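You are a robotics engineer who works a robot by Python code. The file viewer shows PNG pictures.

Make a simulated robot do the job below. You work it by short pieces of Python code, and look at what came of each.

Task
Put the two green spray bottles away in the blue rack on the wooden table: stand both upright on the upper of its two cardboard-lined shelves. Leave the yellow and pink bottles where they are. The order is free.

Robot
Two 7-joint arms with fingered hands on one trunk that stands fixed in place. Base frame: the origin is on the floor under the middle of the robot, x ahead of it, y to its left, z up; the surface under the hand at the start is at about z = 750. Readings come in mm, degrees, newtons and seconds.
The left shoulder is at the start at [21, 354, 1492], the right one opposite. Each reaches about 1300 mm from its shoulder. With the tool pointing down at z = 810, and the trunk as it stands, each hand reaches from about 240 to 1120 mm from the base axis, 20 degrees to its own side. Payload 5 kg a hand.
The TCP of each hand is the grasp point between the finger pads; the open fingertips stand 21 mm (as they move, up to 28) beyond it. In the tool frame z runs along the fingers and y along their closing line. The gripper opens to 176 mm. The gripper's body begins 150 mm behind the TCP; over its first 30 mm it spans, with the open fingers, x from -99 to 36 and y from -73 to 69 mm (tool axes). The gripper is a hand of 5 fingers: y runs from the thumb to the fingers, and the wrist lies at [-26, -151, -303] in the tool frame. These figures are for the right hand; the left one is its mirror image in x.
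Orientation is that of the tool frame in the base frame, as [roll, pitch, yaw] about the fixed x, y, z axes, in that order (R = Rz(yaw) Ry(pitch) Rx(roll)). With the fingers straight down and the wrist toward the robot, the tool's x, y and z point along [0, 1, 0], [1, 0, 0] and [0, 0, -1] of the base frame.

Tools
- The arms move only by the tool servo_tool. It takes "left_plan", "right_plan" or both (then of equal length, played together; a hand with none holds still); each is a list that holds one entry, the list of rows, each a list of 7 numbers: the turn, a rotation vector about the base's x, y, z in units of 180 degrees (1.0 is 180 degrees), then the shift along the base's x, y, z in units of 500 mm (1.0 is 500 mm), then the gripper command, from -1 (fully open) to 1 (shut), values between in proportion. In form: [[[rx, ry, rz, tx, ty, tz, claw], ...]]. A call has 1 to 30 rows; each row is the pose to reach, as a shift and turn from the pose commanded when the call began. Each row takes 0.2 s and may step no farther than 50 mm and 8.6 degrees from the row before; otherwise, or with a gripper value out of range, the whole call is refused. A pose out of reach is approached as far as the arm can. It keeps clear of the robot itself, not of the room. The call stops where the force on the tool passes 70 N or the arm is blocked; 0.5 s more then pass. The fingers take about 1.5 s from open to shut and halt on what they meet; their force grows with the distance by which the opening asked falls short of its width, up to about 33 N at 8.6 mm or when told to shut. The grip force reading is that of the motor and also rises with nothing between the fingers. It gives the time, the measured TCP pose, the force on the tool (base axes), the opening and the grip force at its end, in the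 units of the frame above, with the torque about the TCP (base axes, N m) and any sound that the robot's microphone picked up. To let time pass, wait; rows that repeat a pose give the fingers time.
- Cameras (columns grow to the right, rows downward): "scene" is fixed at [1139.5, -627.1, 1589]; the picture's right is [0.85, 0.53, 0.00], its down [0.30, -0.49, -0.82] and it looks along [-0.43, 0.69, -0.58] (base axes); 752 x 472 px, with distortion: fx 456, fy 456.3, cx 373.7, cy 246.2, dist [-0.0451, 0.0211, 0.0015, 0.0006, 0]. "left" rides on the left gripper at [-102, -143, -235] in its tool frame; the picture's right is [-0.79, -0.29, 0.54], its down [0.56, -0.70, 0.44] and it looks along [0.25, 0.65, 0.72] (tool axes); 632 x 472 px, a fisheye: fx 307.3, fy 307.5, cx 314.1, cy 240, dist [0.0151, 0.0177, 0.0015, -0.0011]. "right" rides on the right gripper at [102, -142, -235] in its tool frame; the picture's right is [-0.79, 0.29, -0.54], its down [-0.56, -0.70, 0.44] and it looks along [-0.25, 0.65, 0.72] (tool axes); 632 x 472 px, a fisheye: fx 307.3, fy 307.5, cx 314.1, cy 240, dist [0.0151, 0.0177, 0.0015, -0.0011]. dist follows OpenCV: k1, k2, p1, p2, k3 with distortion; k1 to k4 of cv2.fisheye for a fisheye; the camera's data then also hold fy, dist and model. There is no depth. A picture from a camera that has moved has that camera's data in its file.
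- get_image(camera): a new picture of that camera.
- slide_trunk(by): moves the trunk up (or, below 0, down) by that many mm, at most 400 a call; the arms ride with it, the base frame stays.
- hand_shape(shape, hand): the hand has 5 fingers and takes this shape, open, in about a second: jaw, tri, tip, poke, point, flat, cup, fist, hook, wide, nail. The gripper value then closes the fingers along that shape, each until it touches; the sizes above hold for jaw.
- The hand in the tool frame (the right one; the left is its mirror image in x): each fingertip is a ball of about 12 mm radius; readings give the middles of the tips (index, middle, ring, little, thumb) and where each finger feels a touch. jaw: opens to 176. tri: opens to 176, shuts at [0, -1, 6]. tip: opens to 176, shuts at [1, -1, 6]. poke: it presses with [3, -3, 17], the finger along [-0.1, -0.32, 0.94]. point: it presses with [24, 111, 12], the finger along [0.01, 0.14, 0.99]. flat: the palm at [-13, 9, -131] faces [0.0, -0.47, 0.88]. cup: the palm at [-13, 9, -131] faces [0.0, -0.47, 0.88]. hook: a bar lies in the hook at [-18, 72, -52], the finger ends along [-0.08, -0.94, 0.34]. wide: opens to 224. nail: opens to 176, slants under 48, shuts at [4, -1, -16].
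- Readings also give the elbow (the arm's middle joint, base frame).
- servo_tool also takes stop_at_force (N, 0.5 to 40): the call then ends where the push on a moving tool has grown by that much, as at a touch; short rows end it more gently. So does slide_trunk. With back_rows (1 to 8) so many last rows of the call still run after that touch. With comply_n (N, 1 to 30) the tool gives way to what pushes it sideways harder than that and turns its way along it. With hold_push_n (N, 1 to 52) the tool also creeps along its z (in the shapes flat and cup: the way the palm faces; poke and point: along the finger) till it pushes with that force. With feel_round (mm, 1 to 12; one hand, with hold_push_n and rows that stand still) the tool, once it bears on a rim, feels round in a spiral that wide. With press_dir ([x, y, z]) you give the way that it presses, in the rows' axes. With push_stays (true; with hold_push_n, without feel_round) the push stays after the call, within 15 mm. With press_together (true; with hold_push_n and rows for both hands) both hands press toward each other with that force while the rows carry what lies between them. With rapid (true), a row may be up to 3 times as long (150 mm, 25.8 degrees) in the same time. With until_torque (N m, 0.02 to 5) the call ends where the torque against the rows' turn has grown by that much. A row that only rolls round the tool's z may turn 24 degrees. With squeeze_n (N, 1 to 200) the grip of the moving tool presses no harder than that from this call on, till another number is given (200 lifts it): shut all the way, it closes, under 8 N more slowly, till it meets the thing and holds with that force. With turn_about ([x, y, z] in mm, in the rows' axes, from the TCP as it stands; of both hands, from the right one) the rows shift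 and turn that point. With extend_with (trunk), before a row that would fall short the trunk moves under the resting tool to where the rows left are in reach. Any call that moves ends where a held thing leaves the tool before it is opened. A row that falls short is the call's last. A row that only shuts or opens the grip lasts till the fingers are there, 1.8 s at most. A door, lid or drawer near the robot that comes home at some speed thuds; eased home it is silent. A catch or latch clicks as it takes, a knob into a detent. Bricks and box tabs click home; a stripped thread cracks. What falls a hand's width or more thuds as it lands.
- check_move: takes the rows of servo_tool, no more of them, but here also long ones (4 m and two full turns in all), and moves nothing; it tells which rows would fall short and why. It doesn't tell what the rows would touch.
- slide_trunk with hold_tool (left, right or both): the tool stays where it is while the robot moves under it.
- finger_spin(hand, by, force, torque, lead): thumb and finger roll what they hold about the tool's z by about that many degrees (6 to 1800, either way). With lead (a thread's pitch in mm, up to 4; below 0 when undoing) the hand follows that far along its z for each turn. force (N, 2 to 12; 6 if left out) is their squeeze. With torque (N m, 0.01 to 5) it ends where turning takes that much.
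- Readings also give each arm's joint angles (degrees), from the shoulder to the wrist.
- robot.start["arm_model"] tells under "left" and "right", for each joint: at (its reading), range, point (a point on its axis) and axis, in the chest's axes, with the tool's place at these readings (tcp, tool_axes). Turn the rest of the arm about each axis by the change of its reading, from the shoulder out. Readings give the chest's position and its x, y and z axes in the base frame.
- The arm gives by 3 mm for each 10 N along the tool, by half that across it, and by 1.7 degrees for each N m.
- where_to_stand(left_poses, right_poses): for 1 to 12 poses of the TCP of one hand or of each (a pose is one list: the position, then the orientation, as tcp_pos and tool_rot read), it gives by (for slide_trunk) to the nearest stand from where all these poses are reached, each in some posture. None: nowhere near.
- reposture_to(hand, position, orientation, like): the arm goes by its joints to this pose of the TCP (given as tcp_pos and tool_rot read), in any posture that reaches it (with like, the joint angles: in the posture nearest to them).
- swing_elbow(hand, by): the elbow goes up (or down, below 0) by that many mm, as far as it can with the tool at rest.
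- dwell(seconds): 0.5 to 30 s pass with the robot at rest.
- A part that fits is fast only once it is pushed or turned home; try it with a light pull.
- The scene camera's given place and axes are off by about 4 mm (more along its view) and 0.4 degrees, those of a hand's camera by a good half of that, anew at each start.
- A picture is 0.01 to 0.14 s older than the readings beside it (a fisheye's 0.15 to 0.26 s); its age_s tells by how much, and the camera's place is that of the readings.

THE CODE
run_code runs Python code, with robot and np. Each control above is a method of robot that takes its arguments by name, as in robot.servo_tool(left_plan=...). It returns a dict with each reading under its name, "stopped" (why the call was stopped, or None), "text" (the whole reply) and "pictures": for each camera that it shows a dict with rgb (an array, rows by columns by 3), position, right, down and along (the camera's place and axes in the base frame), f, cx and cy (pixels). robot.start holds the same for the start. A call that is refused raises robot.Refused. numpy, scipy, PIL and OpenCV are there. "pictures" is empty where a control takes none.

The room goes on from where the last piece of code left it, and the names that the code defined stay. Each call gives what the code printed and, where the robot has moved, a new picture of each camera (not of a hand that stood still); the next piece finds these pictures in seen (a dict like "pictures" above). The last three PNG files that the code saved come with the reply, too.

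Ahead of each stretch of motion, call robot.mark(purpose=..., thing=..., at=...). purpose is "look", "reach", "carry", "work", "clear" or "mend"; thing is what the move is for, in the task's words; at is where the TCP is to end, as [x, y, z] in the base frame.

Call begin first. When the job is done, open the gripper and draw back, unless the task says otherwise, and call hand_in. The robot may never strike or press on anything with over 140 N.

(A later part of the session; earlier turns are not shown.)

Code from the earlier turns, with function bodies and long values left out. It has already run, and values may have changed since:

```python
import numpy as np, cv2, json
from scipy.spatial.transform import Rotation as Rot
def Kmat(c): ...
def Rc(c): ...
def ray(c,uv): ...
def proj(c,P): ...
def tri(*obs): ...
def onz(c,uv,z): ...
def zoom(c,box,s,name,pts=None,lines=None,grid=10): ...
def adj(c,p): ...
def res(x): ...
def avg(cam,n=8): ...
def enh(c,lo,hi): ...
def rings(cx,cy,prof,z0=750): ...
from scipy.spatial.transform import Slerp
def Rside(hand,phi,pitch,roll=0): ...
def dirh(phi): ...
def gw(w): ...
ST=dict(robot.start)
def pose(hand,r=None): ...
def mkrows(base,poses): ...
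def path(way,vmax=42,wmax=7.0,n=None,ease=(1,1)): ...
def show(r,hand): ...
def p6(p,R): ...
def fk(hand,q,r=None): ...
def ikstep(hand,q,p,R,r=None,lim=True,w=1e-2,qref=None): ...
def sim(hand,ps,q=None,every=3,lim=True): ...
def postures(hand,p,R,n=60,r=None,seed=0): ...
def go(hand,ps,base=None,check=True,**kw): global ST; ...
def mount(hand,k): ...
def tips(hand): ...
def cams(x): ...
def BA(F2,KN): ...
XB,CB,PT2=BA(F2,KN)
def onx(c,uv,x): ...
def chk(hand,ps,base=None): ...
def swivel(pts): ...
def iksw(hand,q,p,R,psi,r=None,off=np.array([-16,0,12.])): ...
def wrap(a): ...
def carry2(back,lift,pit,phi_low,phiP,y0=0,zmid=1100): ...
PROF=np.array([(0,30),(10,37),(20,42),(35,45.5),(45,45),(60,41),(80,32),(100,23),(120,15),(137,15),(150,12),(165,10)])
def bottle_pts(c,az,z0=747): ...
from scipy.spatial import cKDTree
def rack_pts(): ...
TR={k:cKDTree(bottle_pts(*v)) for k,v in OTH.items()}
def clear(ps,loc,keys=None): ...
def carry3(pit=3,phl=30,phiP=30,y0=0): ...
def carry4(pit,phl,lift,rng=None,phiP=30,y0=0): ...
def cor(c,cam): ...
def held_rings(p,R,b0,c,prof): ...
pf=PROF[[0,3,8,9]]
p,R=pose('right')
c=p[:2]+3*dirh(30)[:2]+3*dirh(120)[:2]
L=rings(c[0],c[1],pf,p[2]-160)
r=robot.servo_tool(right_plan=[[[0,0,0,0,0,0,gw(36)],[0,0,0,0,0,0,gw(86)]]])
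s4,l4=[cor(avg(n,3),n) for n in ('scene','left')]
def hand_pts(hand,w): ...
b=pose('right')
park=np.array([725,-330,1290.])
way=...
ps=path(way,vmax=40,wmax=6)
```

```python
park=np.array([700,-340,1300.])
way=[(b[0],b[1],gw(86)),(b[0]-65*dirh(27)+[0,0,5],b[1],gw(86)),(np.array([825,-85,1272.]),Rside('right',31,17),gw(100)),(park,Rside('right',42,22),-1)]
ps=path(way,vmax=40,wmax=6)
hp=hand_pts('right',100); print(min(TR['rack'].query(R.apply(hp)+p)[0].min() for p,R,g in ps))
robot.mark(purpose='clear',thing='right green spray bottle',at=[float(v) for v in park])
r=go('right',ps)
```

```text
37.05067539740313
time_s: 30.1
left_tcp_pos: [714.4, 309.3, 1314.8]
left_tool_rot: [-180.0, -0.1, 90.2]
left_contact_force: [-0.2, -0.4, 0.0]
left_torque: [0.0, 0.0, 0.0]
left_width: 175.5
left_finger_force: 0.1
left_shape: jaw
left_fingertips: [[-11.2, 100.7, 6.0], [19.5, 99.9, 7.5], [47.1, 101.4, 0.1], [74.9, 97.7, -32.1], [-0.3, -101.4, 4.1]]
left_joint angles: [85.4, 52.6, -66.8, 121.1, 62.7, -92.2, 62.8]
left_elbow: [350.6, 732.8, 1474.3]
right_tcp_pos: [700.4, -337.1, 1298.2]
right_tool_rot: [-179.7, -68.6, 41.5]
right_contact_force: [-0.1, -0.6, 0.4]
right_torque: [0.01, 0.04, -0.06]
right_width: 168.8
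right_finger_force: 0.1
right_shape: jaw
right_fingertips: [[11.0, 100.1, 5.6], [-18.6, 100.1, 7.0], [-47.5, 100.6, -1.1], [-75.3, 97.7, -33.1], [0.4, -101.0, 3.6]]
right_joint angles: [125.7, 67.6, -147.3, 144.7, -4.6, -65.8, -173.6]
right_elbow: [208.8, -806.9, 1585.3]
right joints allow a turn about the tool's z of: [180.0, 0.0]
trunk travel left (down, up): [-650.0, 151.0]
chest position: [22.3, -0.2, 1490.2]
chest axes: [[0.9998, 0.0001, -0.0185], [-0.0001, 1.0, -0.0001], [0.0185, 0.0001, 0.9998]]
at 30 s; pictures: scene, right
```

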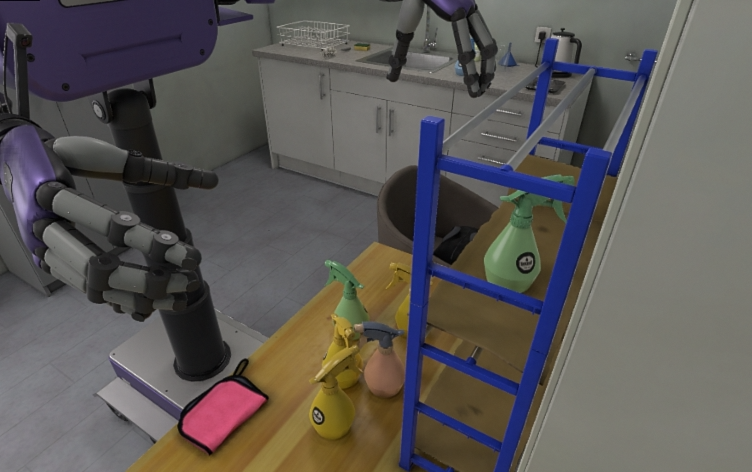

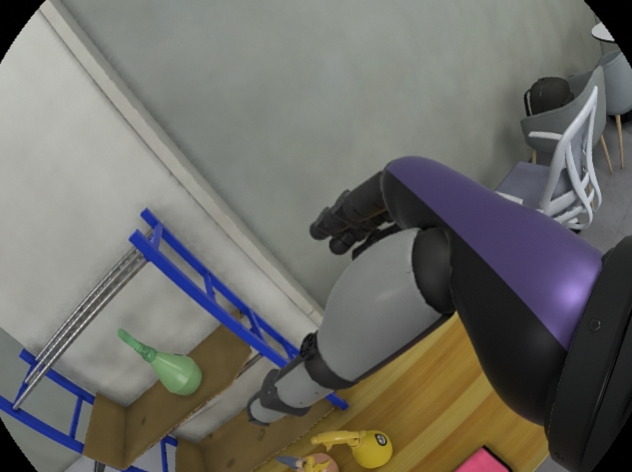

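```python
G1=np.array([657.5,41.5,907.]); bl=pose('left')
def reach1(phi,pit,back=70,up=45):
    RG=Rside('left',phi,pit); pre=G1-back*dirh(phi)+[0,0,up]
    way=[(bl[0],bl[1],-1),(G1-(back+15)*dirh(phi)+[0,25,170],Slerp([0,1],Rot.concatenate([bl[1],RG]))(0.8),gw(105)),(pre,RG,gw(90))]
    return path(way,vmax=40,wmax=6.5),RG,pre
for pit in (16,18,20,22):
    for phi in (-3,-7,-11):
        ps,RG,pre=reach1(phi,pit); RP=Rside('left',-12,pit); P1=np.array([1022,145,1252.])
        rest=[(pre*.5+G1*.5,RG,0),(G1,RG,0),(G1+[0,0,60],RG,0),(G1+[10,10,200],RG,0),([740,130,1240],RP,0),([820,175,1281],RP,0),(P1+[0,0,28],RP,0),(P1,RP,0),(P1-200*dirh(-12),RP,0)]
        print(pit,phi,len(ps),chk('left',ps+rest))
```

```text
16 -3 20 left hand would fall short: row 8, 9, 10, 11, 12, 13, 14, 15, 16, 17, 18, 19, 20, 21, 22, 23, 24, 25, 26 (row 8: joint 4 at its end (1 is at the shoulder); short by 19.0 
16 -7 20 left hand would fall short: row 8, 9, 10, 11, 12, 13, 14, 15, 16, 17, 18, 19, 20, 21, 22, 23, 24, 25 (row 8: joint 4 at its end (1 is at the shoulder); short by 26.0 mm a
16 -11 20 left hand would fall short: row 8, 9, 10, 11, 12, 13, 14, 15 (row 8: joint 4 at its end (1 is at the shoulder); short by 27.0 mm and 6.0 degrees; another posture of the a
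18 -3 20 left hand would fall short: row 8, 9, 11, 12, 13, 14, 15, 16, 17, 18, 19, 20, 21, 22, 23, 24, 25, 26 (row 8: joint 4, 6 at its end (1 is at the shoulder); short by 10.0 m
18 -7 20 left hand would fall short: row 8, 9, 10, 11, 12, 13, 14, 15, 16, 17, 18, 19, 20, 21, 22, 23, 24, 25, 26 (row 8: joint 4 at its end (1 is at the shoulder); short by 19.0 
18 -11 19 left hand would fall short: row 7, 8, 9, 10, 11, 12, 13, 14 (row 7: joint 4 at its end (1 is at the shoulder); short by 4.0 mm and 1.0 degrees; another posture of the arm
20 -3 20 left hand would fall short: row 9, 11, 12, 13, 14, 15, 16, 17, 18, 19, 20, 21, 22, 23, 24, 25, 26 (row 9: joint 4, 6 at its end (1 is at the shoulder); short by 28.0 mm a
20 -7 20 left hand would fall short: row 8, 9, 10, 11, 12, 13, 14, 15, 16, 17, 18, 19, 20, 21, 22, 23, 24, 25, 26 (row 8: joint 4 at its end (1 is at the shoulder); short by 10.0 
20 -11 19 left hand would fall short: row 8, 9, 10, 11, 12, 13, 14, 15, 16, 17, 18, 19, 20, 21, 22, 23, 24 (row 8: joint 4 at its end (1 is at the shoulder); short by 27.0 mm and 6
22 -3 20 left hand would fall short: row 11, 12, 13, 14, 15, 16, 17, 18, 19, 20, 21, 22, 23, 24, 25, 26 (row 11: joint 4, 6, 7 at its end (1 is at the shoulder); short by 19.0 mm 
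22 -7 19 left hand would fall short: row 8, 9, 11, 12, 13, 14, 15, 16, 17, 18, 19, 20, 21, 22, 23, 24, 25 (row 8: joint 4, 6 at its end (1 is at the shoulder); short by 10.0 mm an
22 -11 19 left hand would fall short: row 8, 9, 10, 11, 12, 13, 14, 15, 16, 17, 18, 19, 20, 21, 22, 23, 24 (row 8: joint 4 at its end (1 is at the shoulder); short by 20.0 mm and 4
at 30 s; pictures: scene, right
```

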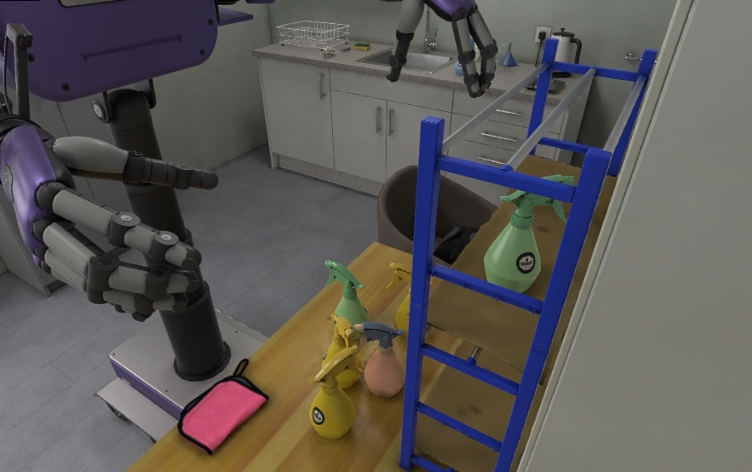

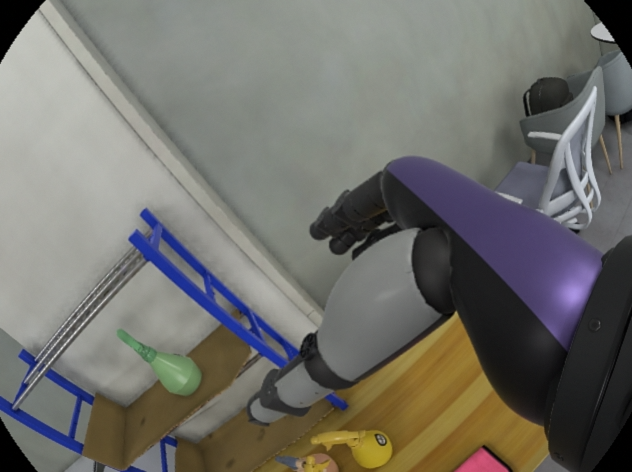

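```python
ql=np.array(ST['left_joint angles']); print(swivel(fk('left',ql)[2]))
q0=np.array([0,1,-54,95,-74,-82,162.])
for name,p,R in [('pre-7',G1-70*dirh(-7)+[0,0,45],Rside('left',-7,20)),('grasp-7',G1,Rside('left',-7,20)),('grasp-15',G1,Rside('left',-15,20)),('lift',G1+[0,20,220],Rside('left',-20,20)),('preins',np.array([820,190,1281.]),Rside('left',-20,20)),('place',np.array([1022,145,1252.]),Rside('left',-15,20))]:
    print(name); q=q0.copy()
    for psi in (-20,-10,0,10,20,30,45,60):
        q,e=iksw('left',q,p,R,psi)
        print('  ',psi,q.round(0),'e%.1f'%e,fk('left',q)[2][3].round(0))
```

```text
76.66695333370728
pre-7
   -20 [-13.  -8. -47. 103. -86. -79. 155.] e0.0 [ -64.  261. 1006.]
   -10 [ -7.  -3. -53. 103. -81. -87. 156.] e0.0 [-19. 300. 994.]
   0 [ -1.   1. -60. 103. -75. -95. 157.] e0.0 [ 32. 334. 991.]
   10 [   6.    5.  -67.  103.  -68. -102.  160.] e0.0 [ 87. 361. 994.]
   20 [  13.    7.  -74.  103.  -62. -110.  164.] e0.0 [ 143.  381. 1006.]
   30 [  21.    9.  -82.  103.  -54. -116.  168.] e0.0 [ 200.  394. 1025.]
   45 [  32.    9.  -94.  103.  -40. -125.  178.] e0.0 [ 282.  397. 1066.]
   60 [  43.    7. -105.  103.  -23. -132.  191.] e0.0 [ 355.  383. 1119.]
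grasp-7
   -20 [ -8. -12. -41.  92. -87. -73. 159.] e0.0 [ -21.  226. 1008.]
   -10 [ -3.  -7. -47.  92. -80. -80. 160.] e0.0 [ 17. 266. 998.]
   0 [  2.  -3. -54.  92. -74. -87. 162.] e0.0 [ 59. 301. 994.]
   10 [  8.   1. -61.  92. -67. -94. 164.] e0.0 [106. 331. 998.]
   20 [  14.    4.  -68.   92.  -60. -101.  167.] e0.0 [ 155.  354. 1008.]
   30 [  21.    6.  -76.   92.  -52. -107.  172.] e0.0 [ 205.  371. 1025.]
   45 [  31.    7.  -88.   92.  -39. -115.  180.] e0.0 [ 278.  382. 1062.]
   60 [  42.    7. -101.   92.  -24. -121.  191.] e0.0 [ 346.  376. 1111.]
grasp-15
   -20 [-11.  -9. -39.  97. -84. -63. 155.] e0.0 [ -47.  254. 1005.]
   -10 [ -6.  -3. -45.  97. -78. -70. 156.] e0.0 [ -9. 297. 994.]
   0 [ -1.   1. -52.  97. -72. -78. 158.] e0.0 [ 35. 336. 991.]
   10 [  5.   5. -59.  97. -67. -85. 161.] e0.0 [ 83. 369. 994.]
   20 [ 12.   9. -67.  97. -60. -92. 165.] e0.0 [ 134.  395. 1005.]
   30 [ 19.  11. -75.  97. -54. -99. 169.] e0.0 [ 186.  414. 1022.]
   45 [  30.   13.  -88.   97.  -42. -107.  177.] e0.0 [ 264.  427. 1059.]
   60 [  41.   12. -101.   97.  -29. -114.  187.] e0.0 [ 336.  420. 1108.]
lift
   -20 [-11. -13. -39. 123. -70. -64. 121.] e0.0 [ -47.  222. 1012.]
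   -10 [ -6.  -6. -44. 123. -67. -73. 125.] e0.0 [ -3. 274. 997.]
   0 [  1.  -0. -49. 123. -64. -81. 129.] e0.0 [ 48. 323. 992.]
   10 [  7.   5. -54. 123. -60. -89. 133.] e0.0 [103. 367. 997.]
   20 [ 14.   9. -60. 123. -56. -97. 138.] e0.0 [ 160.  404. 1012.]
   30 [  22.   13.  -67.  123.  -51. -104.  143.] e0.0 [ 218.  435. 1038.]
   45 [  35.   17.  -79.  123.  -41. -114.  153.] e0.0 [ 303.  465. 1092.]
   60 [  48.   18.  -91.  123.  -29. -122.  166.] e0.0 [ 380.  475. 1164.]
preins
   -20 [ 11. -24. -14. 124. -46. -65.  89.] e0.0 [ 143.  147. 1052.]
   -10 [ 14. -15. -18. 124. -44. -72.  96.] e0.0 [ 167.  211. 1034.]
   0 [ 17.  -7. -23. 124. -42. -78. 103.] e0.0 [ 195.  275. 1028.]
   10 [ 21.   0. -28. 124. -39. -84. 110.] e0.0 [ 225.  339. 1034.]
   20 [ 25.   8. -34. 124. -35. -89. 117.] e0.0 [ 257.  400. 1052.]
   30 [ 30.  14. -40. 124. -31. -94. 125.] e0.0 [ 290.  455. 1081.]
   45 [  40.   23.  -51.  124.  -23. -101.  137.] e0.0 [ 338.  526. 1144.]
   60 [  52.   30.  -64.  124.  -14. -105.  150.] e0.0 [ 382.  577. 1225.]
place
   -20 [ 31. -26.  -5.  89. -58. -56. 108.] e0.0 [ 279.  130. 1125.]
   -10 [ 32. -20. -12.  89. -54. -62. 113.] e0.0 [ 297.  179. 1112.]
   0 [ 34. -13. -19.  89. -49. -67. 118.] e0.0 [ 317.  229. 1107.]
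   10 [ 36.  -7. -26.  89. -44. -73. 123.] e0.0 [ 339.  279. 1112.]
   20 [ 40.  -1. -33.  89. -39. -78. 129.] e0.0 [ 362.  326. 1125.]
   30 [ 44.   5. -40.  89. -33. -82. 135.] e0.0 [ 385.  369. 1148.]
   45 [ 51.  12. -52.  89. -24. -87. 144.] e0.0 [ 419.  425. 1196.]
   60 [ 60.  17. -66.  89. -13. -91. 155.] e0.0 [ 450.  465. 1259.]
at 30 s; pictures: none, as the robot has not moved
```

```python
OFF=np.array([-16,0,12.])
def jpath(phi,pit,psi,back=85,up=50,n=5):
    RG=Rside('left',phi,pit); pre=G1-back*dirh(phi)+[0,0,up]
    q1,e=iksw('left',q0,pre,RG,psi); way=[]
    d0=bl[0]-fk('left',ql)[0]; dR=bl[1]*fk('left',ql)[1].inv()
    for s in np.linspace(0,1,n+1):
        p,R,_=fk('left',ql+(q1-ql)*s)
        way.append((p+d0*(1-s)-OFF*s,Rot.from_rotvec(dR.as_rotvec()*(1-s))*R,-1+(gw(90)+1)*s))
    return way,RG,pre
way,RG,pre=jpath(-8,20,10,n=10)
for p,R,g in way:
    z=R.as_matrix()[:,2]; y=R.as_matrix()[:,1]
    print(p,'az %.0f pitch %.0f ytilt %.0f'%(np.degrees(np.arctan2(z[1],z[0])),-np.degrees(np.arcsin(z[2])),np.degrees(np.arcsin(y[2]))))
clear(way,hand_pts('left',130),['rack','G1','Y3','Y2'])
```

```text
[ 714.4  309.3 1314.8] az 90 pitch 90 ytilt -0
[ 755.7  289.2 1250. ] az -22 pitch 86 ytilt 3
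[ 784.8  265.1 1185.7] az -22 pitch 82 ytilt 6
[ 801.   237.7 1124.5] az -22 pitch 76 ytilt 10
[ 803.8  208.  1068.8] az -21 pitch 69 ytilt 12
[ 793.2  177.3 1021.1] az -20 pitch 62 ytilt 13
[769.9 147.1 983.5] az -19 pitch 54 ytilt 13
[734.7 118.6 957.5] az -17 pitch 46 ytilt 12
[689.1  93.  944.1] az -15 pitch 38 ytilt 9
[634.7  71.1 944. ] az -12 pitch 29 ytilt 5
[573.3  53.3 957. ] az -8 pitch 20 ytilt 0
0 [ 714.  309. 1315.] zmin 1296 {'Y2': 523, 'Y3': 385, 'G1': 429, 'rack': 118}
1 [ 756.  289. 1250.] zmin 1229 {'Y2': 456, 'Y3': 318, 'G1': 357, 'rack': 83}
2 [ 785.  265. 1186.] zmin 1160 {'Y2': 382, 'Y3': 238, 'G1': 290, 'rack': 48}
3 [ 801.  238. 1124.] zmin 1095 {'Y2': 314, 'Y3': 161, 'G1': 227, 'rack': 41}
4 [ 804.  208. 1069.] zmin 1035 {'Y2': 250, 'Y3': 92, 'G1': 167, 'rack': 40}
5 [ 793.  177. 1021.] zmin 985 {'Y2': 193, 'Y3': 33, 'G1': 108, 'rack': 72}
6 [770. 147. 983.] zmin 948 {'Y2': 142, 'Y3': 9, 'G1': 54, 'rack': 119}
7 [735. 119. 957.] zmin 925 {'Y2': 99, 'Y3': 45, 'G1': 10, 'rack': 175}
8 [689.  93. 944.] zmin 900 {'Y2': 73, 'Y3': 26, 'G1': 1, 'rack': 227}
9 [635.  71. 944.] zmin 885 {'Y2': 82, 'Y3': 53, 'G1': 15, 'rack': 283}
10 [573.  53. 957.] zmin 883 {'Y2': 123, 'Y3': 120, 'G1': 51, 'rack': 342}
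at 30 s; pictures: none, as the robot has not moved
```

```python
def reach2(phi,pit,m1,m2,back=58,up=55):
    RG=Rside('left',phi,pit); pre=G1-back*dirh(phi)+[0,0,up]
    way=[(bl[0],bl[1],-1),(np.array(m1[:3],float),Rside('left',m1[3],m1[4],m1[5]),gw(135)),(np.array(m2[:3],float),Rside('left',m2[3],m2[4]),gw(105)),(pre,RG,gw(90))]
    return path(way,vmax=42,wmax=7),RG,pre
def rest1(pre,RG,pit):
    RP=Rside('left',-14,pit); P1=np.array([1022,140,1252.])
    return [(pre*.5+G1*.5,RG,0),(G1,RG,0),(G1+[0,0,60],RG,0),(G1+[10,15,200],RP,0),([740,130,1240],RP,0),([820,180,1281],RP,0),(P1+[0,0,28],RP,0),(P1,RP,0),(P1-200*dirh(-14),RP,0)]
for phi,pit in ((-8,20),(-8,17),(-11,18)):
  for m1 in ((690,200,1150,-25,55,0),(700,220,1140,-35,50,0),(690,200,1150,-25,55,-10)):
    for m2 in ((625,80,1050,-15,28),(625,85,1050,-24,26)):
        ps,RG,pre=reach2(phi,pit,m1,m2)
        hp=hand_pts('left',100)
        mn={k:int(min(TR[k].query(R.apply(hp)+p)[0].min() for p,R,g in ps)) for k in ('G1','Y3','Y2','rack')}
        print(phi,pit,m1,m2,len(ps),mn,chk('left',ps+rest1(pre,RG,pit))[:130])
```

```text
-8 20 (690, 200, 1150, -25, 55, 0) (625, 80, 1050, -15, 28) 21 {'G1': 35, 'Y3': 96, 'Y2': 105, 'rack': 128} left hand would fall short: row 14, 15, 16, 17, 18, 19, 20, 21, 22, 23 (row 14: joint 6, 7 at its end (1 is at the shoulder); shor
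Traceback (most recent call last):
  File "code32", line 15, in <module>
    print(phi,pit,m1,m2,len(ps),mn,chk('left',ps+rest1(pre,RG,pit))[:130])
                                   ~~~^^^^^^^^^^^^^^^^^^^^^^^^^^^^^
  File "code17", line 5, in chk
    return robot.check_move(**{hand+'_plan':[mkrows(base or pose(hand),ps)]})['text'].split('\n')[0][:170]
           ~~~~~~~~~~~~~~~~^^^^^^^^^^^^^^^^^^^^^^^^^^^^^^^^^^^^^^^^^^^^^^^^^^
Refused: the rows must be a list of 1 to 30 entries
at 30 s; pictures: scene
```

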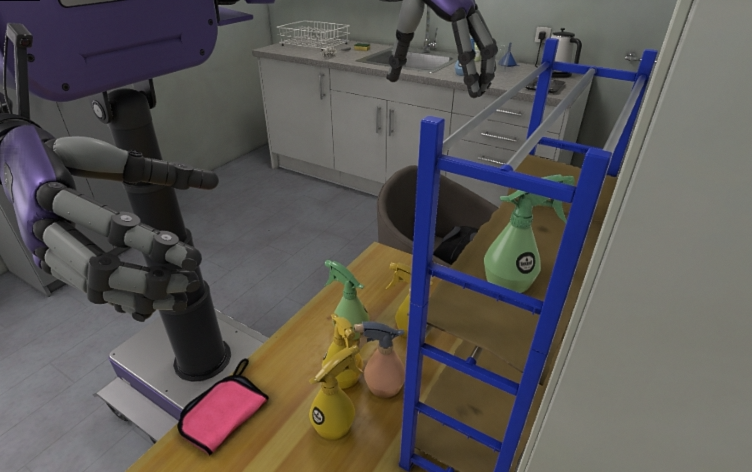

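```python
import time
def rest1(pre,RG,pit):
    RP=Rside('left',-14,pit); P1=np.array([1022,140,1252.])
    return [(G1,RG,0),(G1+[0,0,80],RG,0),(G1+[10,15,200],RP,0),([820,180,1281],RP,0),(P1,RP,0)]
import re
def full(hand,ps): return robot.check_move(**{hand+'_plan':[mkrows(pose(hand),ps)]})['text'].split('\n')[0]
t0=time.time(); rng=np.random.default_rng(0); hp=hand_pts('left',100)[::3]; good=[]
while time.time()-t0<50:
    phi=rng.choice([-8,-11]); pit=rng.choice([17,20])
    m1=(rng.uniform(680,780),rng.uniform(120,280),rng.uniform(1130,1230),rng.uniform(-45,-5),rng.uniform(35,60),rng.uniform(-15,15))
    m2=(rng.uniform(615,690),rng.uniform(55,100),rng.uniform(1045,1080),rng.uniform(-35,-8),rng.uniform(15,35))
    ps,RG,pre=reach2(phi,pit,m1,m2)
    if len(ps)>24: continue
    mn=min(min(TR[k].query(R.apply(hp)+p)[0].min() for p,R,g in ps) for k in ('G1','Y3','rack'))
    if mn<22: continue
    t=full('left',ps+rest1(pre,RG,pit))
    m=re.search(r'row ([\d, ]+) \(row \d+: (.*?);? short by ([\d.]+)',t)
    print(phi,pit,np.round(m1),np.round(m2),len(ps),int(mn),'OK' if 'every row' in t else (m.group(1),m.group(2)[:22],m.group(3)) if m else t[:100])
    if 'every row' in t: good.append((len(ps),phi,pit,m1,m2))
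```

```text
82. 1048.  -11.   34.] 23 32 ('14, 15, 16, 17, 18, 19, 20, 21, 22, 23, 24, 25, 26, 27', 'joint 6, 7 at its end ', '30.0')
-11 20 [ 717.  217. 1132.  -38.   48.    3.] [ 621.   84. 1074.  -27.   25.] 20 32 OK
-8 20 [ 750.  153. 1227.  -31.   56.   -1.] [ 674.   96. 1077.  -13.   21.] 23 34 ('16, 17, 18, 19', 'joint 6, 7 at its end ', '29.0')
-8 20 [ 695.  162. 1195.  -15.   36.   -7.] [ 643.   93. 1045.  -11.   22.] 24 34 ('14, 15, 16, 17, 18, 19, 20, 21, 22, 23, 24, 25, 26, 27, 28', 'joint 6, 7 at its end ', '8.0')
-11 20 [ 774.  130. 1185.  -36.   53.   10.] [ 633.   94. 1051.  -22.   18.] 20 32 OK
-8 17 [ 717.  231. 1162.  -24.   51.    9.] [ 637.   58. 1053.  -20.   33.] 22 35 ('15, 16, 17, 18, 19, 20', 'joint 6, 7 at its end ', '11.0')
-11 20 [ 741.  125. 1180.  -32.   44.   14.] [ 627.   59. 1056.  -18.   20.] 20 32 OK
-8 20 [ 750.  190. 1213.  -32.   51.    1.] [ 620.   71. 1065.   -9.   31.] 22 35 ('14, 15, 16, 17, 18, 19, 20, 21, 22, 23, 24', 'joint 6, 7 at its end ', '9.0')
-11 17 [ 700.  163. 1134.  -22.   46.    5.] [ 655.   74. 1057.  -34.   35.] 23 32 OK
-11 17 [ 683.  154. 1144.  -13.   39.   -5.] [ 616.   97. 1056.  -12.   34.] 23 32 ('14, 15, 16, 17, 18, 19, 20, 21, 22, 23, 24', 'joint 6, 7 at its end ', '29.0')
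-11 20 [ 681.  219. 1189.  -41.   50.    8.] [ 655.   85. 1070.  -29.   34.] 19 32 OK
-8 17 [ 732.  180. 1218.  -32.   52.    2.] [ 637.   76. 1058.  -29.   17.] 23 35 OK
-11 17 [ 702.  133. 1145.  -40.   44.   -8.] [ 615.   56. 1080.  -28.   16.] 22 32 OK
-8 17 [ 694.  249. 1163.  -23.   36.    2.] [ 617.   64. 1061.  -21.   18.] 23 35 OK
-8 17 [ 758.  233. 1167.  -25.   55.   -7.] [ 626.   99. 1076.  -11.   25.] 24 35 ('16, 17, 18, 19, 20, 21, 22, 23, 24', 'joint 6, 7 at its end ', '8.0')
-11 17 [ 754.  246. 1227.  -44.   55.   -5.] [ 665.   96. 1054.   -8.   16.] 23 31 OK
-11 20 [ 722.  243. 1230.  -42.   53.   12.] [ 682.   94. 1055.  -24.   25.] 20 31 OK
-11 20 [ 707.  226. 1206.  -39.   57.    0.] [ 687.   95. 1078.  -30.   32.] 20 32 OK
-11 20 [ 775.  224. 1167.  -22.   39.   15.] [ 669.   70. 1077.  -16.   22.] 22 32 OK
-8 17 [ 760.  222. 1225.  -30.   46.   -6.] [ 675.   63. 1058.  -17.   33.] 24 35 ('18, 19, 20, 21, 22', 'joint 6, 7 at its end ', '40.0')
-8 20 [ 688.  258. 1209.  -26.   49.   -2.] [ 619.   69. 1077.  -19.   17.] 24 35 ('16', 'joint 6, 7 at its end ', '21.0')
-11 20 [ 742.  250. 1188.  -37.   59.   -6.] [ 669.   86. 1077.  -14.   23.] 23 32 OK
-8 17 [ 746.  122. 1135.  -44.   49.    9.] [ 620.   69. 1058.  -11.   28.] 20 35 OK
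-8 20 [ 776.  120. 1138.  -18.   40.    5.] [ 631.   73. 1056.  -28.   31.] 23 35 OK
-11 17 [ 771.  150. 1219.  -39.   42.   15.] [ 619.   93. 1051.  -21.   34.] 21 32 OK
-8 17 [ 718.  201. 1195.  -32.   41.   12.] [ 616.   99. 1050.  -29.   30.] 21 35 OK
-8 20 [ 731.  123. 1152.  -37.   57.   -1.] [ 673.   96. 1059.  -10.   29.] 21 34 ('14, 15, 16, 17, 18, 19, 20, 21, 22', 'joint 6, 7 at its end ', '8.0')
-11 20 [ 725.  191. 1162.  -34.   47.   -3.] [ 635.   58. 1079.  -20.   22.] 21 32 OK
-8 20 [ 729.  254. 1146.  -39.   41.   11.] [ 672.   70. 1078.  -12.   23.] 22 35 OK
-8 20 [ 778.  233. 1150.  -21.   57.    1.] [ 650.   89. 1061.  -18.   15.] 24 35 OK
-11 20 [ 776.  255. 1212.  -26.   53.   -0.] [ 624.   57. 1057.  -12.   24.] 24 32 ('16, 17, 18, 19, 20, 21, 22, 23', 'joint 6, 7 at its end ', '22.0')
-11 17 [ 683.  204. 1155.  -19.   42.   -2.] [ 626.   73. 1065.  -21.   17.] 23 32 ('14, 15, 16, 17, 18, 19', 'joint 6, 7 at its end ', '6.0')
-8 20 [ 751.  144. 1141.  -38.   45.   -8.] [ 632.   83. 1049.  -29.   33.] 22 35 OK
-8 17 [ 702.  265. 1208.  -27.   59.   -5.] [ 660.   64. 1061.  -28.   29.] 24 35 OK
-11 20 [ 778.  216. 1221.  -31.   42.    7.] [ 657.   56. 1057.  -35.   21.] 24 32 OK
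-11 17 [ 764.  192. 1186.  -14.   47.   12.] [ 632.   77. 1051.  -29.   27.] 23 32 OK
-11 20 [ 718.  121. 1175.  -34.   60.    2.] [ 681.   86. 1048.  -22.   34.] 20 31 OK
-11 20 [ 694.  242. 1208.  -16.   52.   11.] [ 647.   70. 1076.  -33.   34.] 24 32 OK
-11 17 [ 713.  248. 1142.  -30.   51.   -5.] [ 678.   68. 1066.  -25.   17.] 23 32 OK
-11 17 [ 762.  171. 1165.   -9.   58.    2.] [ 623.   67. 1073.  -25.   34.] 24 32 ('16, 17, 18, 19, 20, 21, 22, 23, 24, 25, 26', 'joint 6, 7 at its end ', '43.0')
-11 17 [ 779.  225. 1158.  -23.   55.   -8.] [ 637.   74. 1058.  -10.   28.] 24 32 ('17, 18, 19, 20, 21, 22, 23, 24, 25', 'joint 6, 7 at its end ', '41.0')
-8 20 [ 775.  184. 1199.  -38.   56.   -5.] [ 651.   56. 1050.  -13.   29.] 21 35 ('15, 16, 17, 18, 19, 20, 21, 22', 'joint 6, 7 at its end ', '30.0')
-8 17 [ 755.  165. 1198.  -34.   56.   -8.] [ 624.   90. 1053.  -30.   26.] 23 35 OK
-11 17 [ 736.  123. 1173.  -28.   37.  -13.] [ 659.   55. 1071.  -25.   20.] 23 32 OK
-8 20 [ 682.  220. 1132.  -30.   43.  -13.] [ 674.   81. 1048.   -9.   17.] 24 35 OK
-8 20 [ 701.  190. 1147.  -32.   43.    3.] [ 655.   98. 1073.  -15.   21.] 21 35 OK
-8 17 [ 726.  167. 1149.  -37.   44.   -5.] [ 686.   82. 1075.  -32.   16.] 23 35 OK
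-8 20 [ 724.  208. 1157.  -28.   38.   15.] [ 656.   59. 1075.  -23.   28.] 21 35 OK
-8 17 [ 738.  163. 1163.  -35.   37.  -10.] [ 634.   93. 1053.  -13.   30.] 22 34 OK
-11 20 [ 755.  182. 1136.  -17.   59.    5.] [ 633.   79. 1049.  -16.   28.] 22 32 ('16, 17, 18, 19, 20, 21, 22, 23', 'joint 6, 7 at its end ', '39.0')
-8 17 [ 727.  265. 1201.  -31.   40.    6.] [ 656.   87. 1047.  -30.   21.] 23 35 OK
-11 20 [ 761.  142. 1221.  -29.   58.  -12.] [ 689.   59. 1071.  -16.   30.] 24 32 ('17, 18, 19, 20, 21, 22, 23, 24, 25', 'joint 6, 7 at its end ', '36.0')
-8 17 [ 755.  202. 1135.  -41.   42.   10.] [ 647.   67. 1064.  -26.   21.] 20 35 OK
-11 17 [ 715.  147. 1187.  -30.   36.   -9.] [ 651.   68. 1076.  -33.   28.] 24 32 OK
-11 20 [ 772.  197. 1170.  -44.   47.    4.] [ 640.   62. 1061.  -31.   26.] 20 32 OK
-8 17 [ 779.  146. 1194.  -37.   45.    7.] [ 652.   71. 1076.  -11.   23.] 21 35 OK
-11 20 [ 714.  210. 1143.  -43.   56.  -11.] [ 625.   85. 1053.  -14.   16.] 23 32 OK
-11 17 [ 718.  259. 1143.  -45.   47.   -2.] [ 648.   65. 1070.  -12.   24.] 21 32 OK
-8 20 [ 752.  132. 1224.  -29.   51.  -10.] [ 654.   65. 1068.  -27.   35.] 24 35 OK
-11 20 [ 685.  226. 1140.  -41.   45.    5.] [ 677.   93. 1059.   -9.   18.] 22 32 OK
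-11 20 [ 703.  233. 1177.  -44.   36.   -6.] [ 622.   86. 1061.  -18.   28.] 22 32 OK
-8 17 [ 774.  244. 1195.  -38.   46.    3.] [ 645.   95. 1064.  -33.   33.] 23 35 OK
-11 17 [ 697.  223. 1211.  -33.   47.   14.] [ 648.   72. 1064.  -16.   28.] 20 32 OK
-8 17 [ 774.  193. 1200.  -21.   39.   15.] [ 674.   85. 1054.  -30.   17.] 23 35 OK
-8 17 [ 730.  194. 1174.  -30.   52.  -11.] [ 619.   84. 1052.  -25.   33.] 24 35 ('18', 'joint 6, 7 at its end ', '31.0')
-8 20 [ 751.  162. 1183.  -44.   56.   -8.] [ 638.   95. 1052.  -17.   16.] 22 34 OK
-11 20 [ 757.  211. 1229.  -21.   46.   -6.] [ 663.   87. 1059.   -9.   29.] 24 32 ('15, 16, 17, 18, 19, 20, 21, 22, 23, 24, 25', 'joint 6, 7 at its end ', '6.0')
-8 17 [ 746.  120. 1134.  -24.   40.   -8.] [ 648.   80. 1071.  -30.   32.] 24 35 OK
-8 20 [ 738.  141. 1173.  -42.   59.  -10.] [ 681.   79. 1056.  -33.   26.] 22 35 OK
-8 17 [ 692.  133. 1177.  -40.   42.   14.] [ 668.   88. 1079.  -30.   33.] 20 35 OK
-11 17 [ 723.  267. 1139.  -30.   58.   -7.] [ 673.   68. 1060.  -30.   33.] 23 32 OK
-11 17 [ 710.  183. 1168.  -14.   57.   -2.] [ 627.   96. 1050.  -19.   25.] 24 32 ('15, 16, 17, 18, 19, 20, 21, 22, 23, 24, 25, 26, 27, 28', 'joint 6, 7 at its end ', '28.0')
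-11 17 [ 695.  218. 1222.  -35.   59.    1.] [ 668.   78. 1051.  -33.   16.] 23 32 OK
-8 17 [ 725.  176. 1202.  -29.   47.  -11.] [ 669.   69. 1072.  -17.   28.] 23 35 ('16, 17, 18, 19, 20', 'joint 6, 7 at its end ', '21.0')
-11 20 [ 763.  166. 1176.  -34.   40.   11.] [ 666.   79. 1074.  -28.   28.] 20 32 OK
-8 20 [ 761.  232. 1216.  -32.   44.  -15.] [ 667.   94. 1060.  -11.   31.] 24 35 ('17, 18, 19, 20, 21, 22', 'joint 6, 7 at its end ', '29.0')
-11 17 [ 754.  204. 1139.  -16.   38.   13.] [ 653.   84. 1046.  -31.   31.] 23 32 OK
at 30 s; pictures: scene
```

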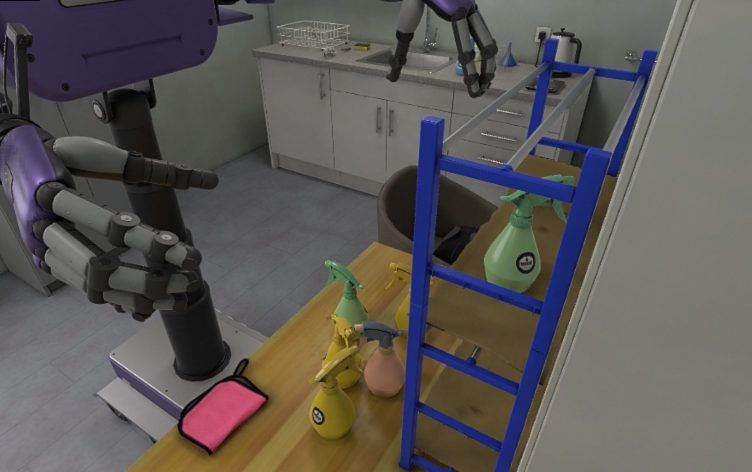

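```python
m1=(720,205,1180,-39,45,8); m2=(640,78,1060,-26,25)
ps,RG1,pre1=reach2(-9,18,m1,m2,back=62,up=50)
fine=path([(pre1,RG1,0),(G1,RG1,0)],vmax=30)
print(len(ps),len(fine),full('left',ps+fine+rest1(pre1,RG1,18)[1:]))
hp=hand_pts('left',92)
mn={k:int(min(TR[k].query(R.apply(hp)+p)[0].min() for p,R,g in ps)) for k in ('G1','Y3','Y2','rack')}; print(mn)
print({k:int(min(TR[k].query(R.apply(hp)+p)[0].min() for p,R,g in fine)) for k in ('G1','Y3','Y2')})
if min(mn.values())>20 and 'every row' in full('left',ps+fine+rest1(pre1,RG1,18)[1:]):
    robot.mark(purpose='reach',thing='left green spray bottle',at=[float(v) for v in pre1])
    r=go('left',ps)
```

```text
20 6 every row is in reach
{'G1': 29, 'Y3': 87, 'Y2': 109, 'rack': 130}
{'G1': 20, 'Y3': 41, 'Y2': 46}
time_s: 35.6
left_tcp_pos: [595.4, 51.2, 956.0]
left_tool_rot: [179.4, 71.9, 170.2]
left_contact_force: [-0.2, 0.8, -0.1]
left_torque: [-0.01, -0.01, -0.12]
left_width: 89.9
left_finger_force: 0.2
left_shape: jaw
left_fingertips: [[-10.9, 56.9, 6.6], [19.1, 57.8, 7.2], [48.0, 59.8, -0.3], [73.9, 62.7, -20.2], [0.5, -59.5, 4.5]]
left_joint angles: [19.5, 10.1, -81.0, 102.2, -56.6, -112.0, 169.3]
left_elbow: [193.1, 406.4, 1020.0]
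right_tcp_pos: [701.5, -336.7, 1298.8]
right_tool_rot: [-179.7, -68.6, 41.5]
right_contact_force: [-0.3, -0.3, -0.8]
right_torque: [0.0, -0.01, 0.0]
right_width: 174.0
right_finger_force: 0.1
right_shape: jaw
right_fingertips: [[11.0, 100.1, 5.6], [-18.6, 100.1, 7.0], [-47.5, 100.6, -1.1], [-75.0, 96.9, -31.4], [0.4, -101.0, 3.6]]
right_joint angles: [125.6, 67.6, -147.3, 144.6, -4.7, -65.8, -173.5]
right_elbow: [208.8, -806.9, 1585.3]
left joints allow a turn about the tool's z of: [350.0, -40.0]
trunk travel left (down, up): [-650.0, 151.0]
chest position: [22.2, -0.5, 1491.1]
chest axes: [[0.9998, 0.0, -0.0183], [0.0, 1.0, 0.0001], [0.0183, -0.0001, 0.9998]]
at 36 s; pictures: scene, left
```

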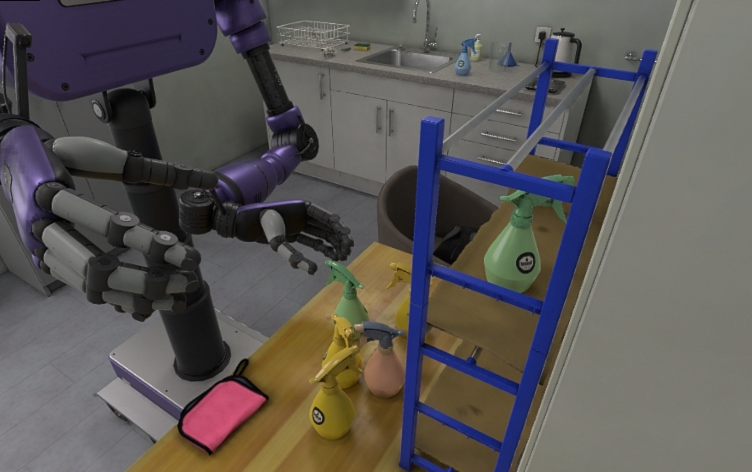

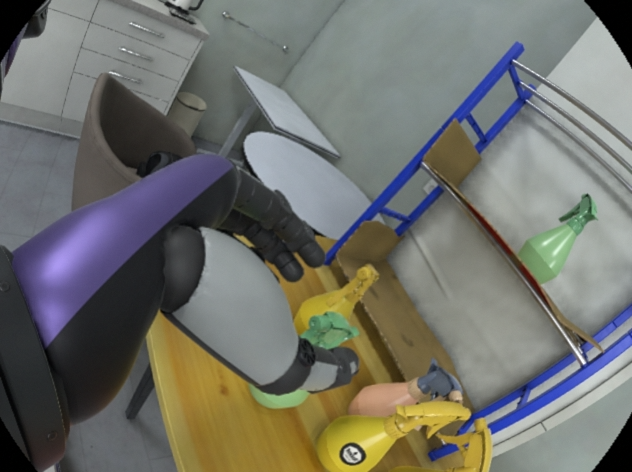

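```python
s5,l5=[cor(avg(n,4),n) for n in ('scene','left')]
pts=np.array([PT2[n] for n in ('G1noz','G1tail','G1trig','Y3noz','Y3trig','Y2noz','Y2tail')])
L=rings(657.5,41.5,PROF[[0,3,8,9]],747)
zoom(l5,(240,220,400,420),6,'a.png',pts=np.r_[pts,tips('left')],lines=L)
zoom(s5,(250,190,420,350),6,'b.png',pts=np.r_[pts,tips('left')],lines=L)
zoom(s5,(440,20,530,90),8,'c.png')
```

```text
at 36 s; pictures: a.png, b.png, c.png
```

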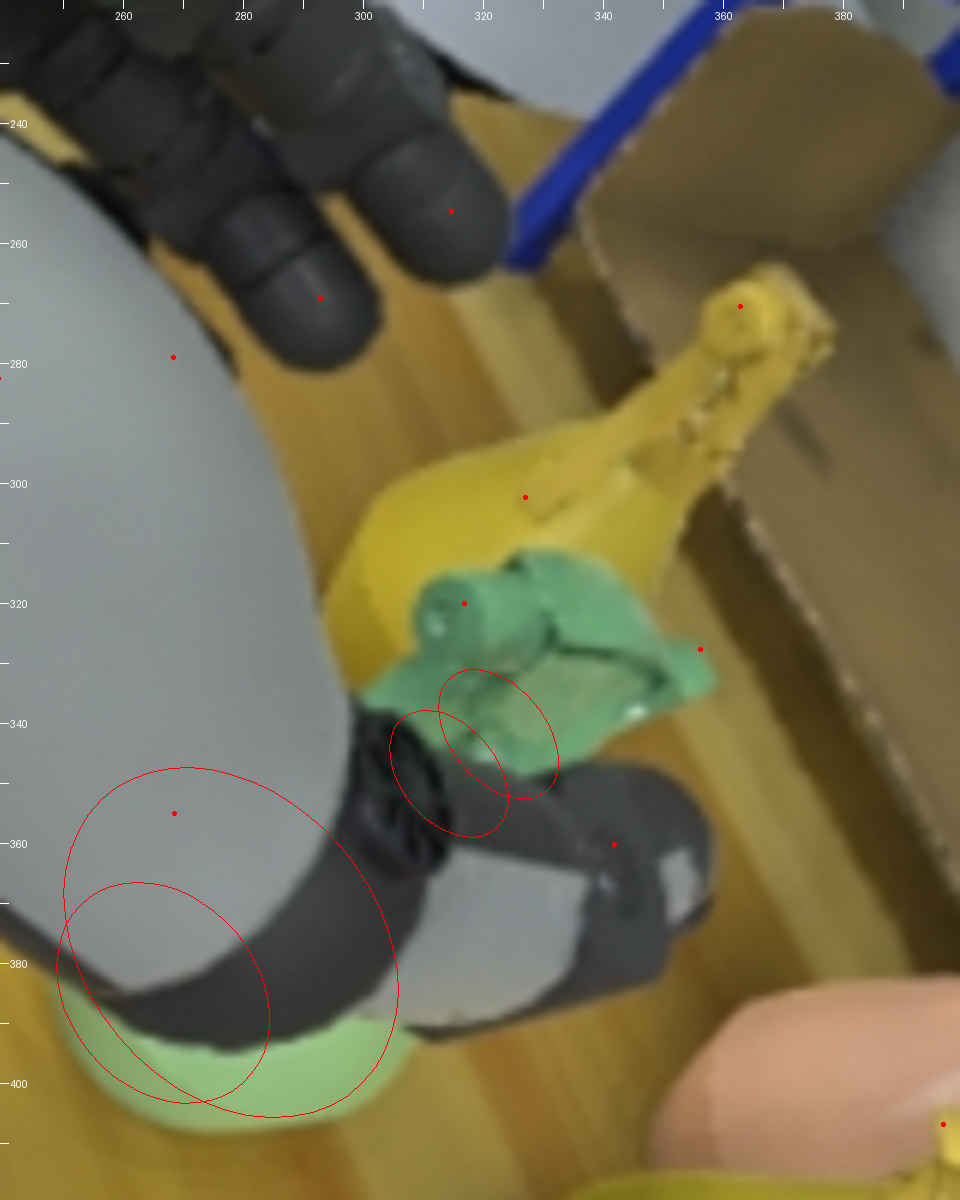

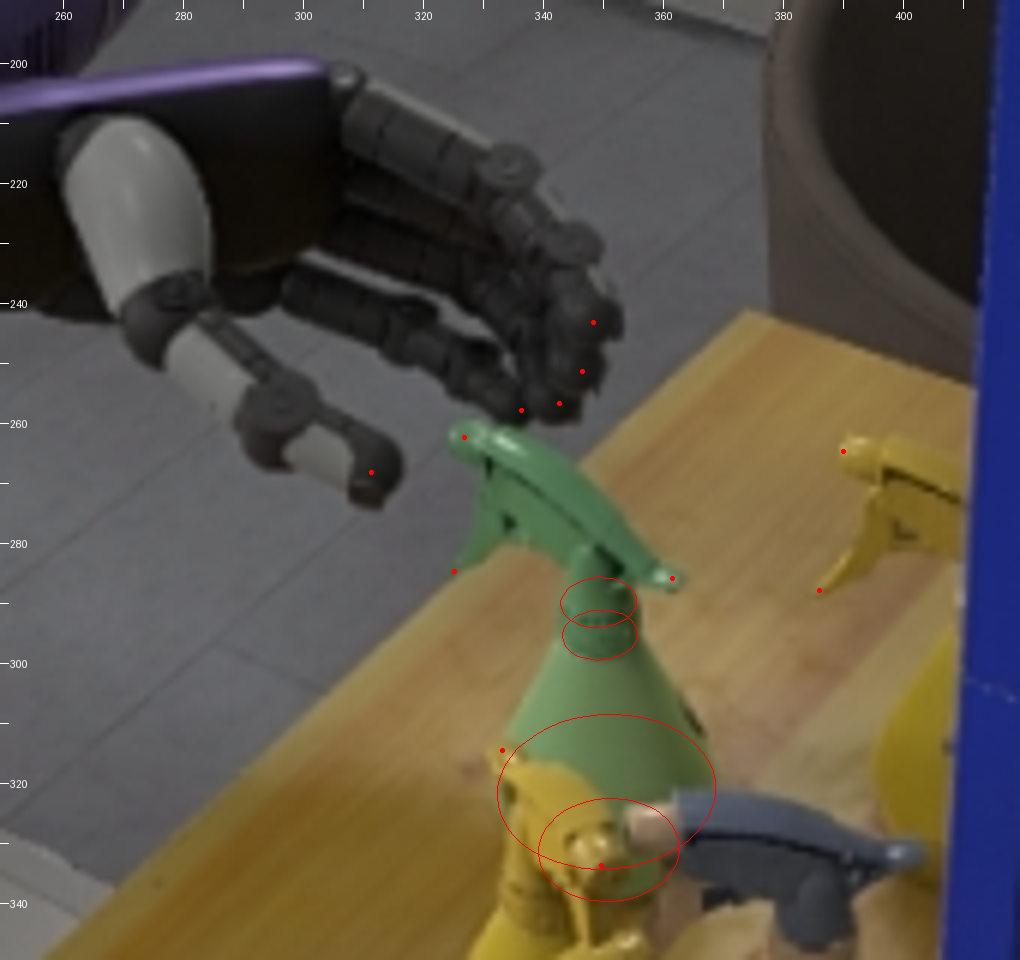

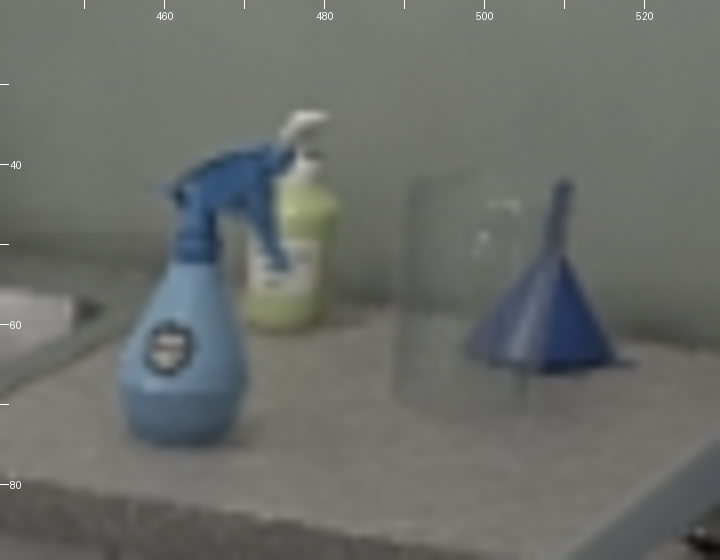

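```python
b=pose('left'); tgt=np.array([657.5,42.5,906.])
ps=path([(b[0],b[1],gw(90)),(tgt,RG1,gw(72))],vmax=24)
robot.mark(purpose='reach',thing='left green spray bottle',at=[float(v) for v in tgt])
def go(hand,ps,base=None,check=True,**kw):
    base=base or pose(hand); rows=mkrows(base,ps)
    if check:
        t=robot.check_move(**{hand+'_plan':[rows]})['text'].split('\n')[0]
        if 'every row is in reach' not in t:
            print('NOT MOVED:',t); return None
    r=robot.servo_tool(**{hand+'_plan':[rows]},**kw)
    ST.update({k:v for k,v in r.items() if k!='pictures'})
    other='left' if hand=='right' else 'right'
    print('stopped:',r['stopped']); print('\n'.join(l for l in r['text'].split('\n') if not l.startswith(other) and not l.startswith('chest'))); return r
r=go('left',ps+[(tgt,RG1,1.0)]*3,squeeze_n=15)
s5,l5=[cor(avg(n,3),n) for n in ('scene','left')]
zoom(l5,(220,220,420,420),5,'a.png'); zoom(s5,(270,210,420,360),6,'b.png',lines=L)
```

```text
stopped: None
time_s: 39.8
left_tcp_pos: [656.3, 42.7, 907.0]
left_tool_rot: [179.0, 71.7, 170.3]
left_contact_force: [-0.9, -0.2, 2.4]
left_mean force: [-0.18, 0.5, 1.51]
left_torque: [0.15, 0.05, -0.02]
left_width: 14.7
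left_finger_force: 14.9
left_shape: jaw
left_fingertips: [[-11.3, 15.1, 7.2], [18.5, 22.6, 7.8], [47.6, 17.1, 0.4], [75.3, 16.3, -21.6], [-1.5, -25.0, 4.5]]
left_touch: [[-10.0, 5.9, 5.4], [19.8, 11.7, 9.3], [55.6, 12.8, 14.3], -, [1.3, -13.7, 6.2]]
left_joint angles: [11.5, 4.2, -66.3, 90.9, -64.5, -95.8, 168.8]
left_elbow: [132.9, 356.2, 1005.9]
left joints allow a turn about the tool's z of: [360.0, -30.0]
trunk travel left (down, up): [-650.0, 151.0]
at 40 s; pictures: scene, left, a.png, b.png
```

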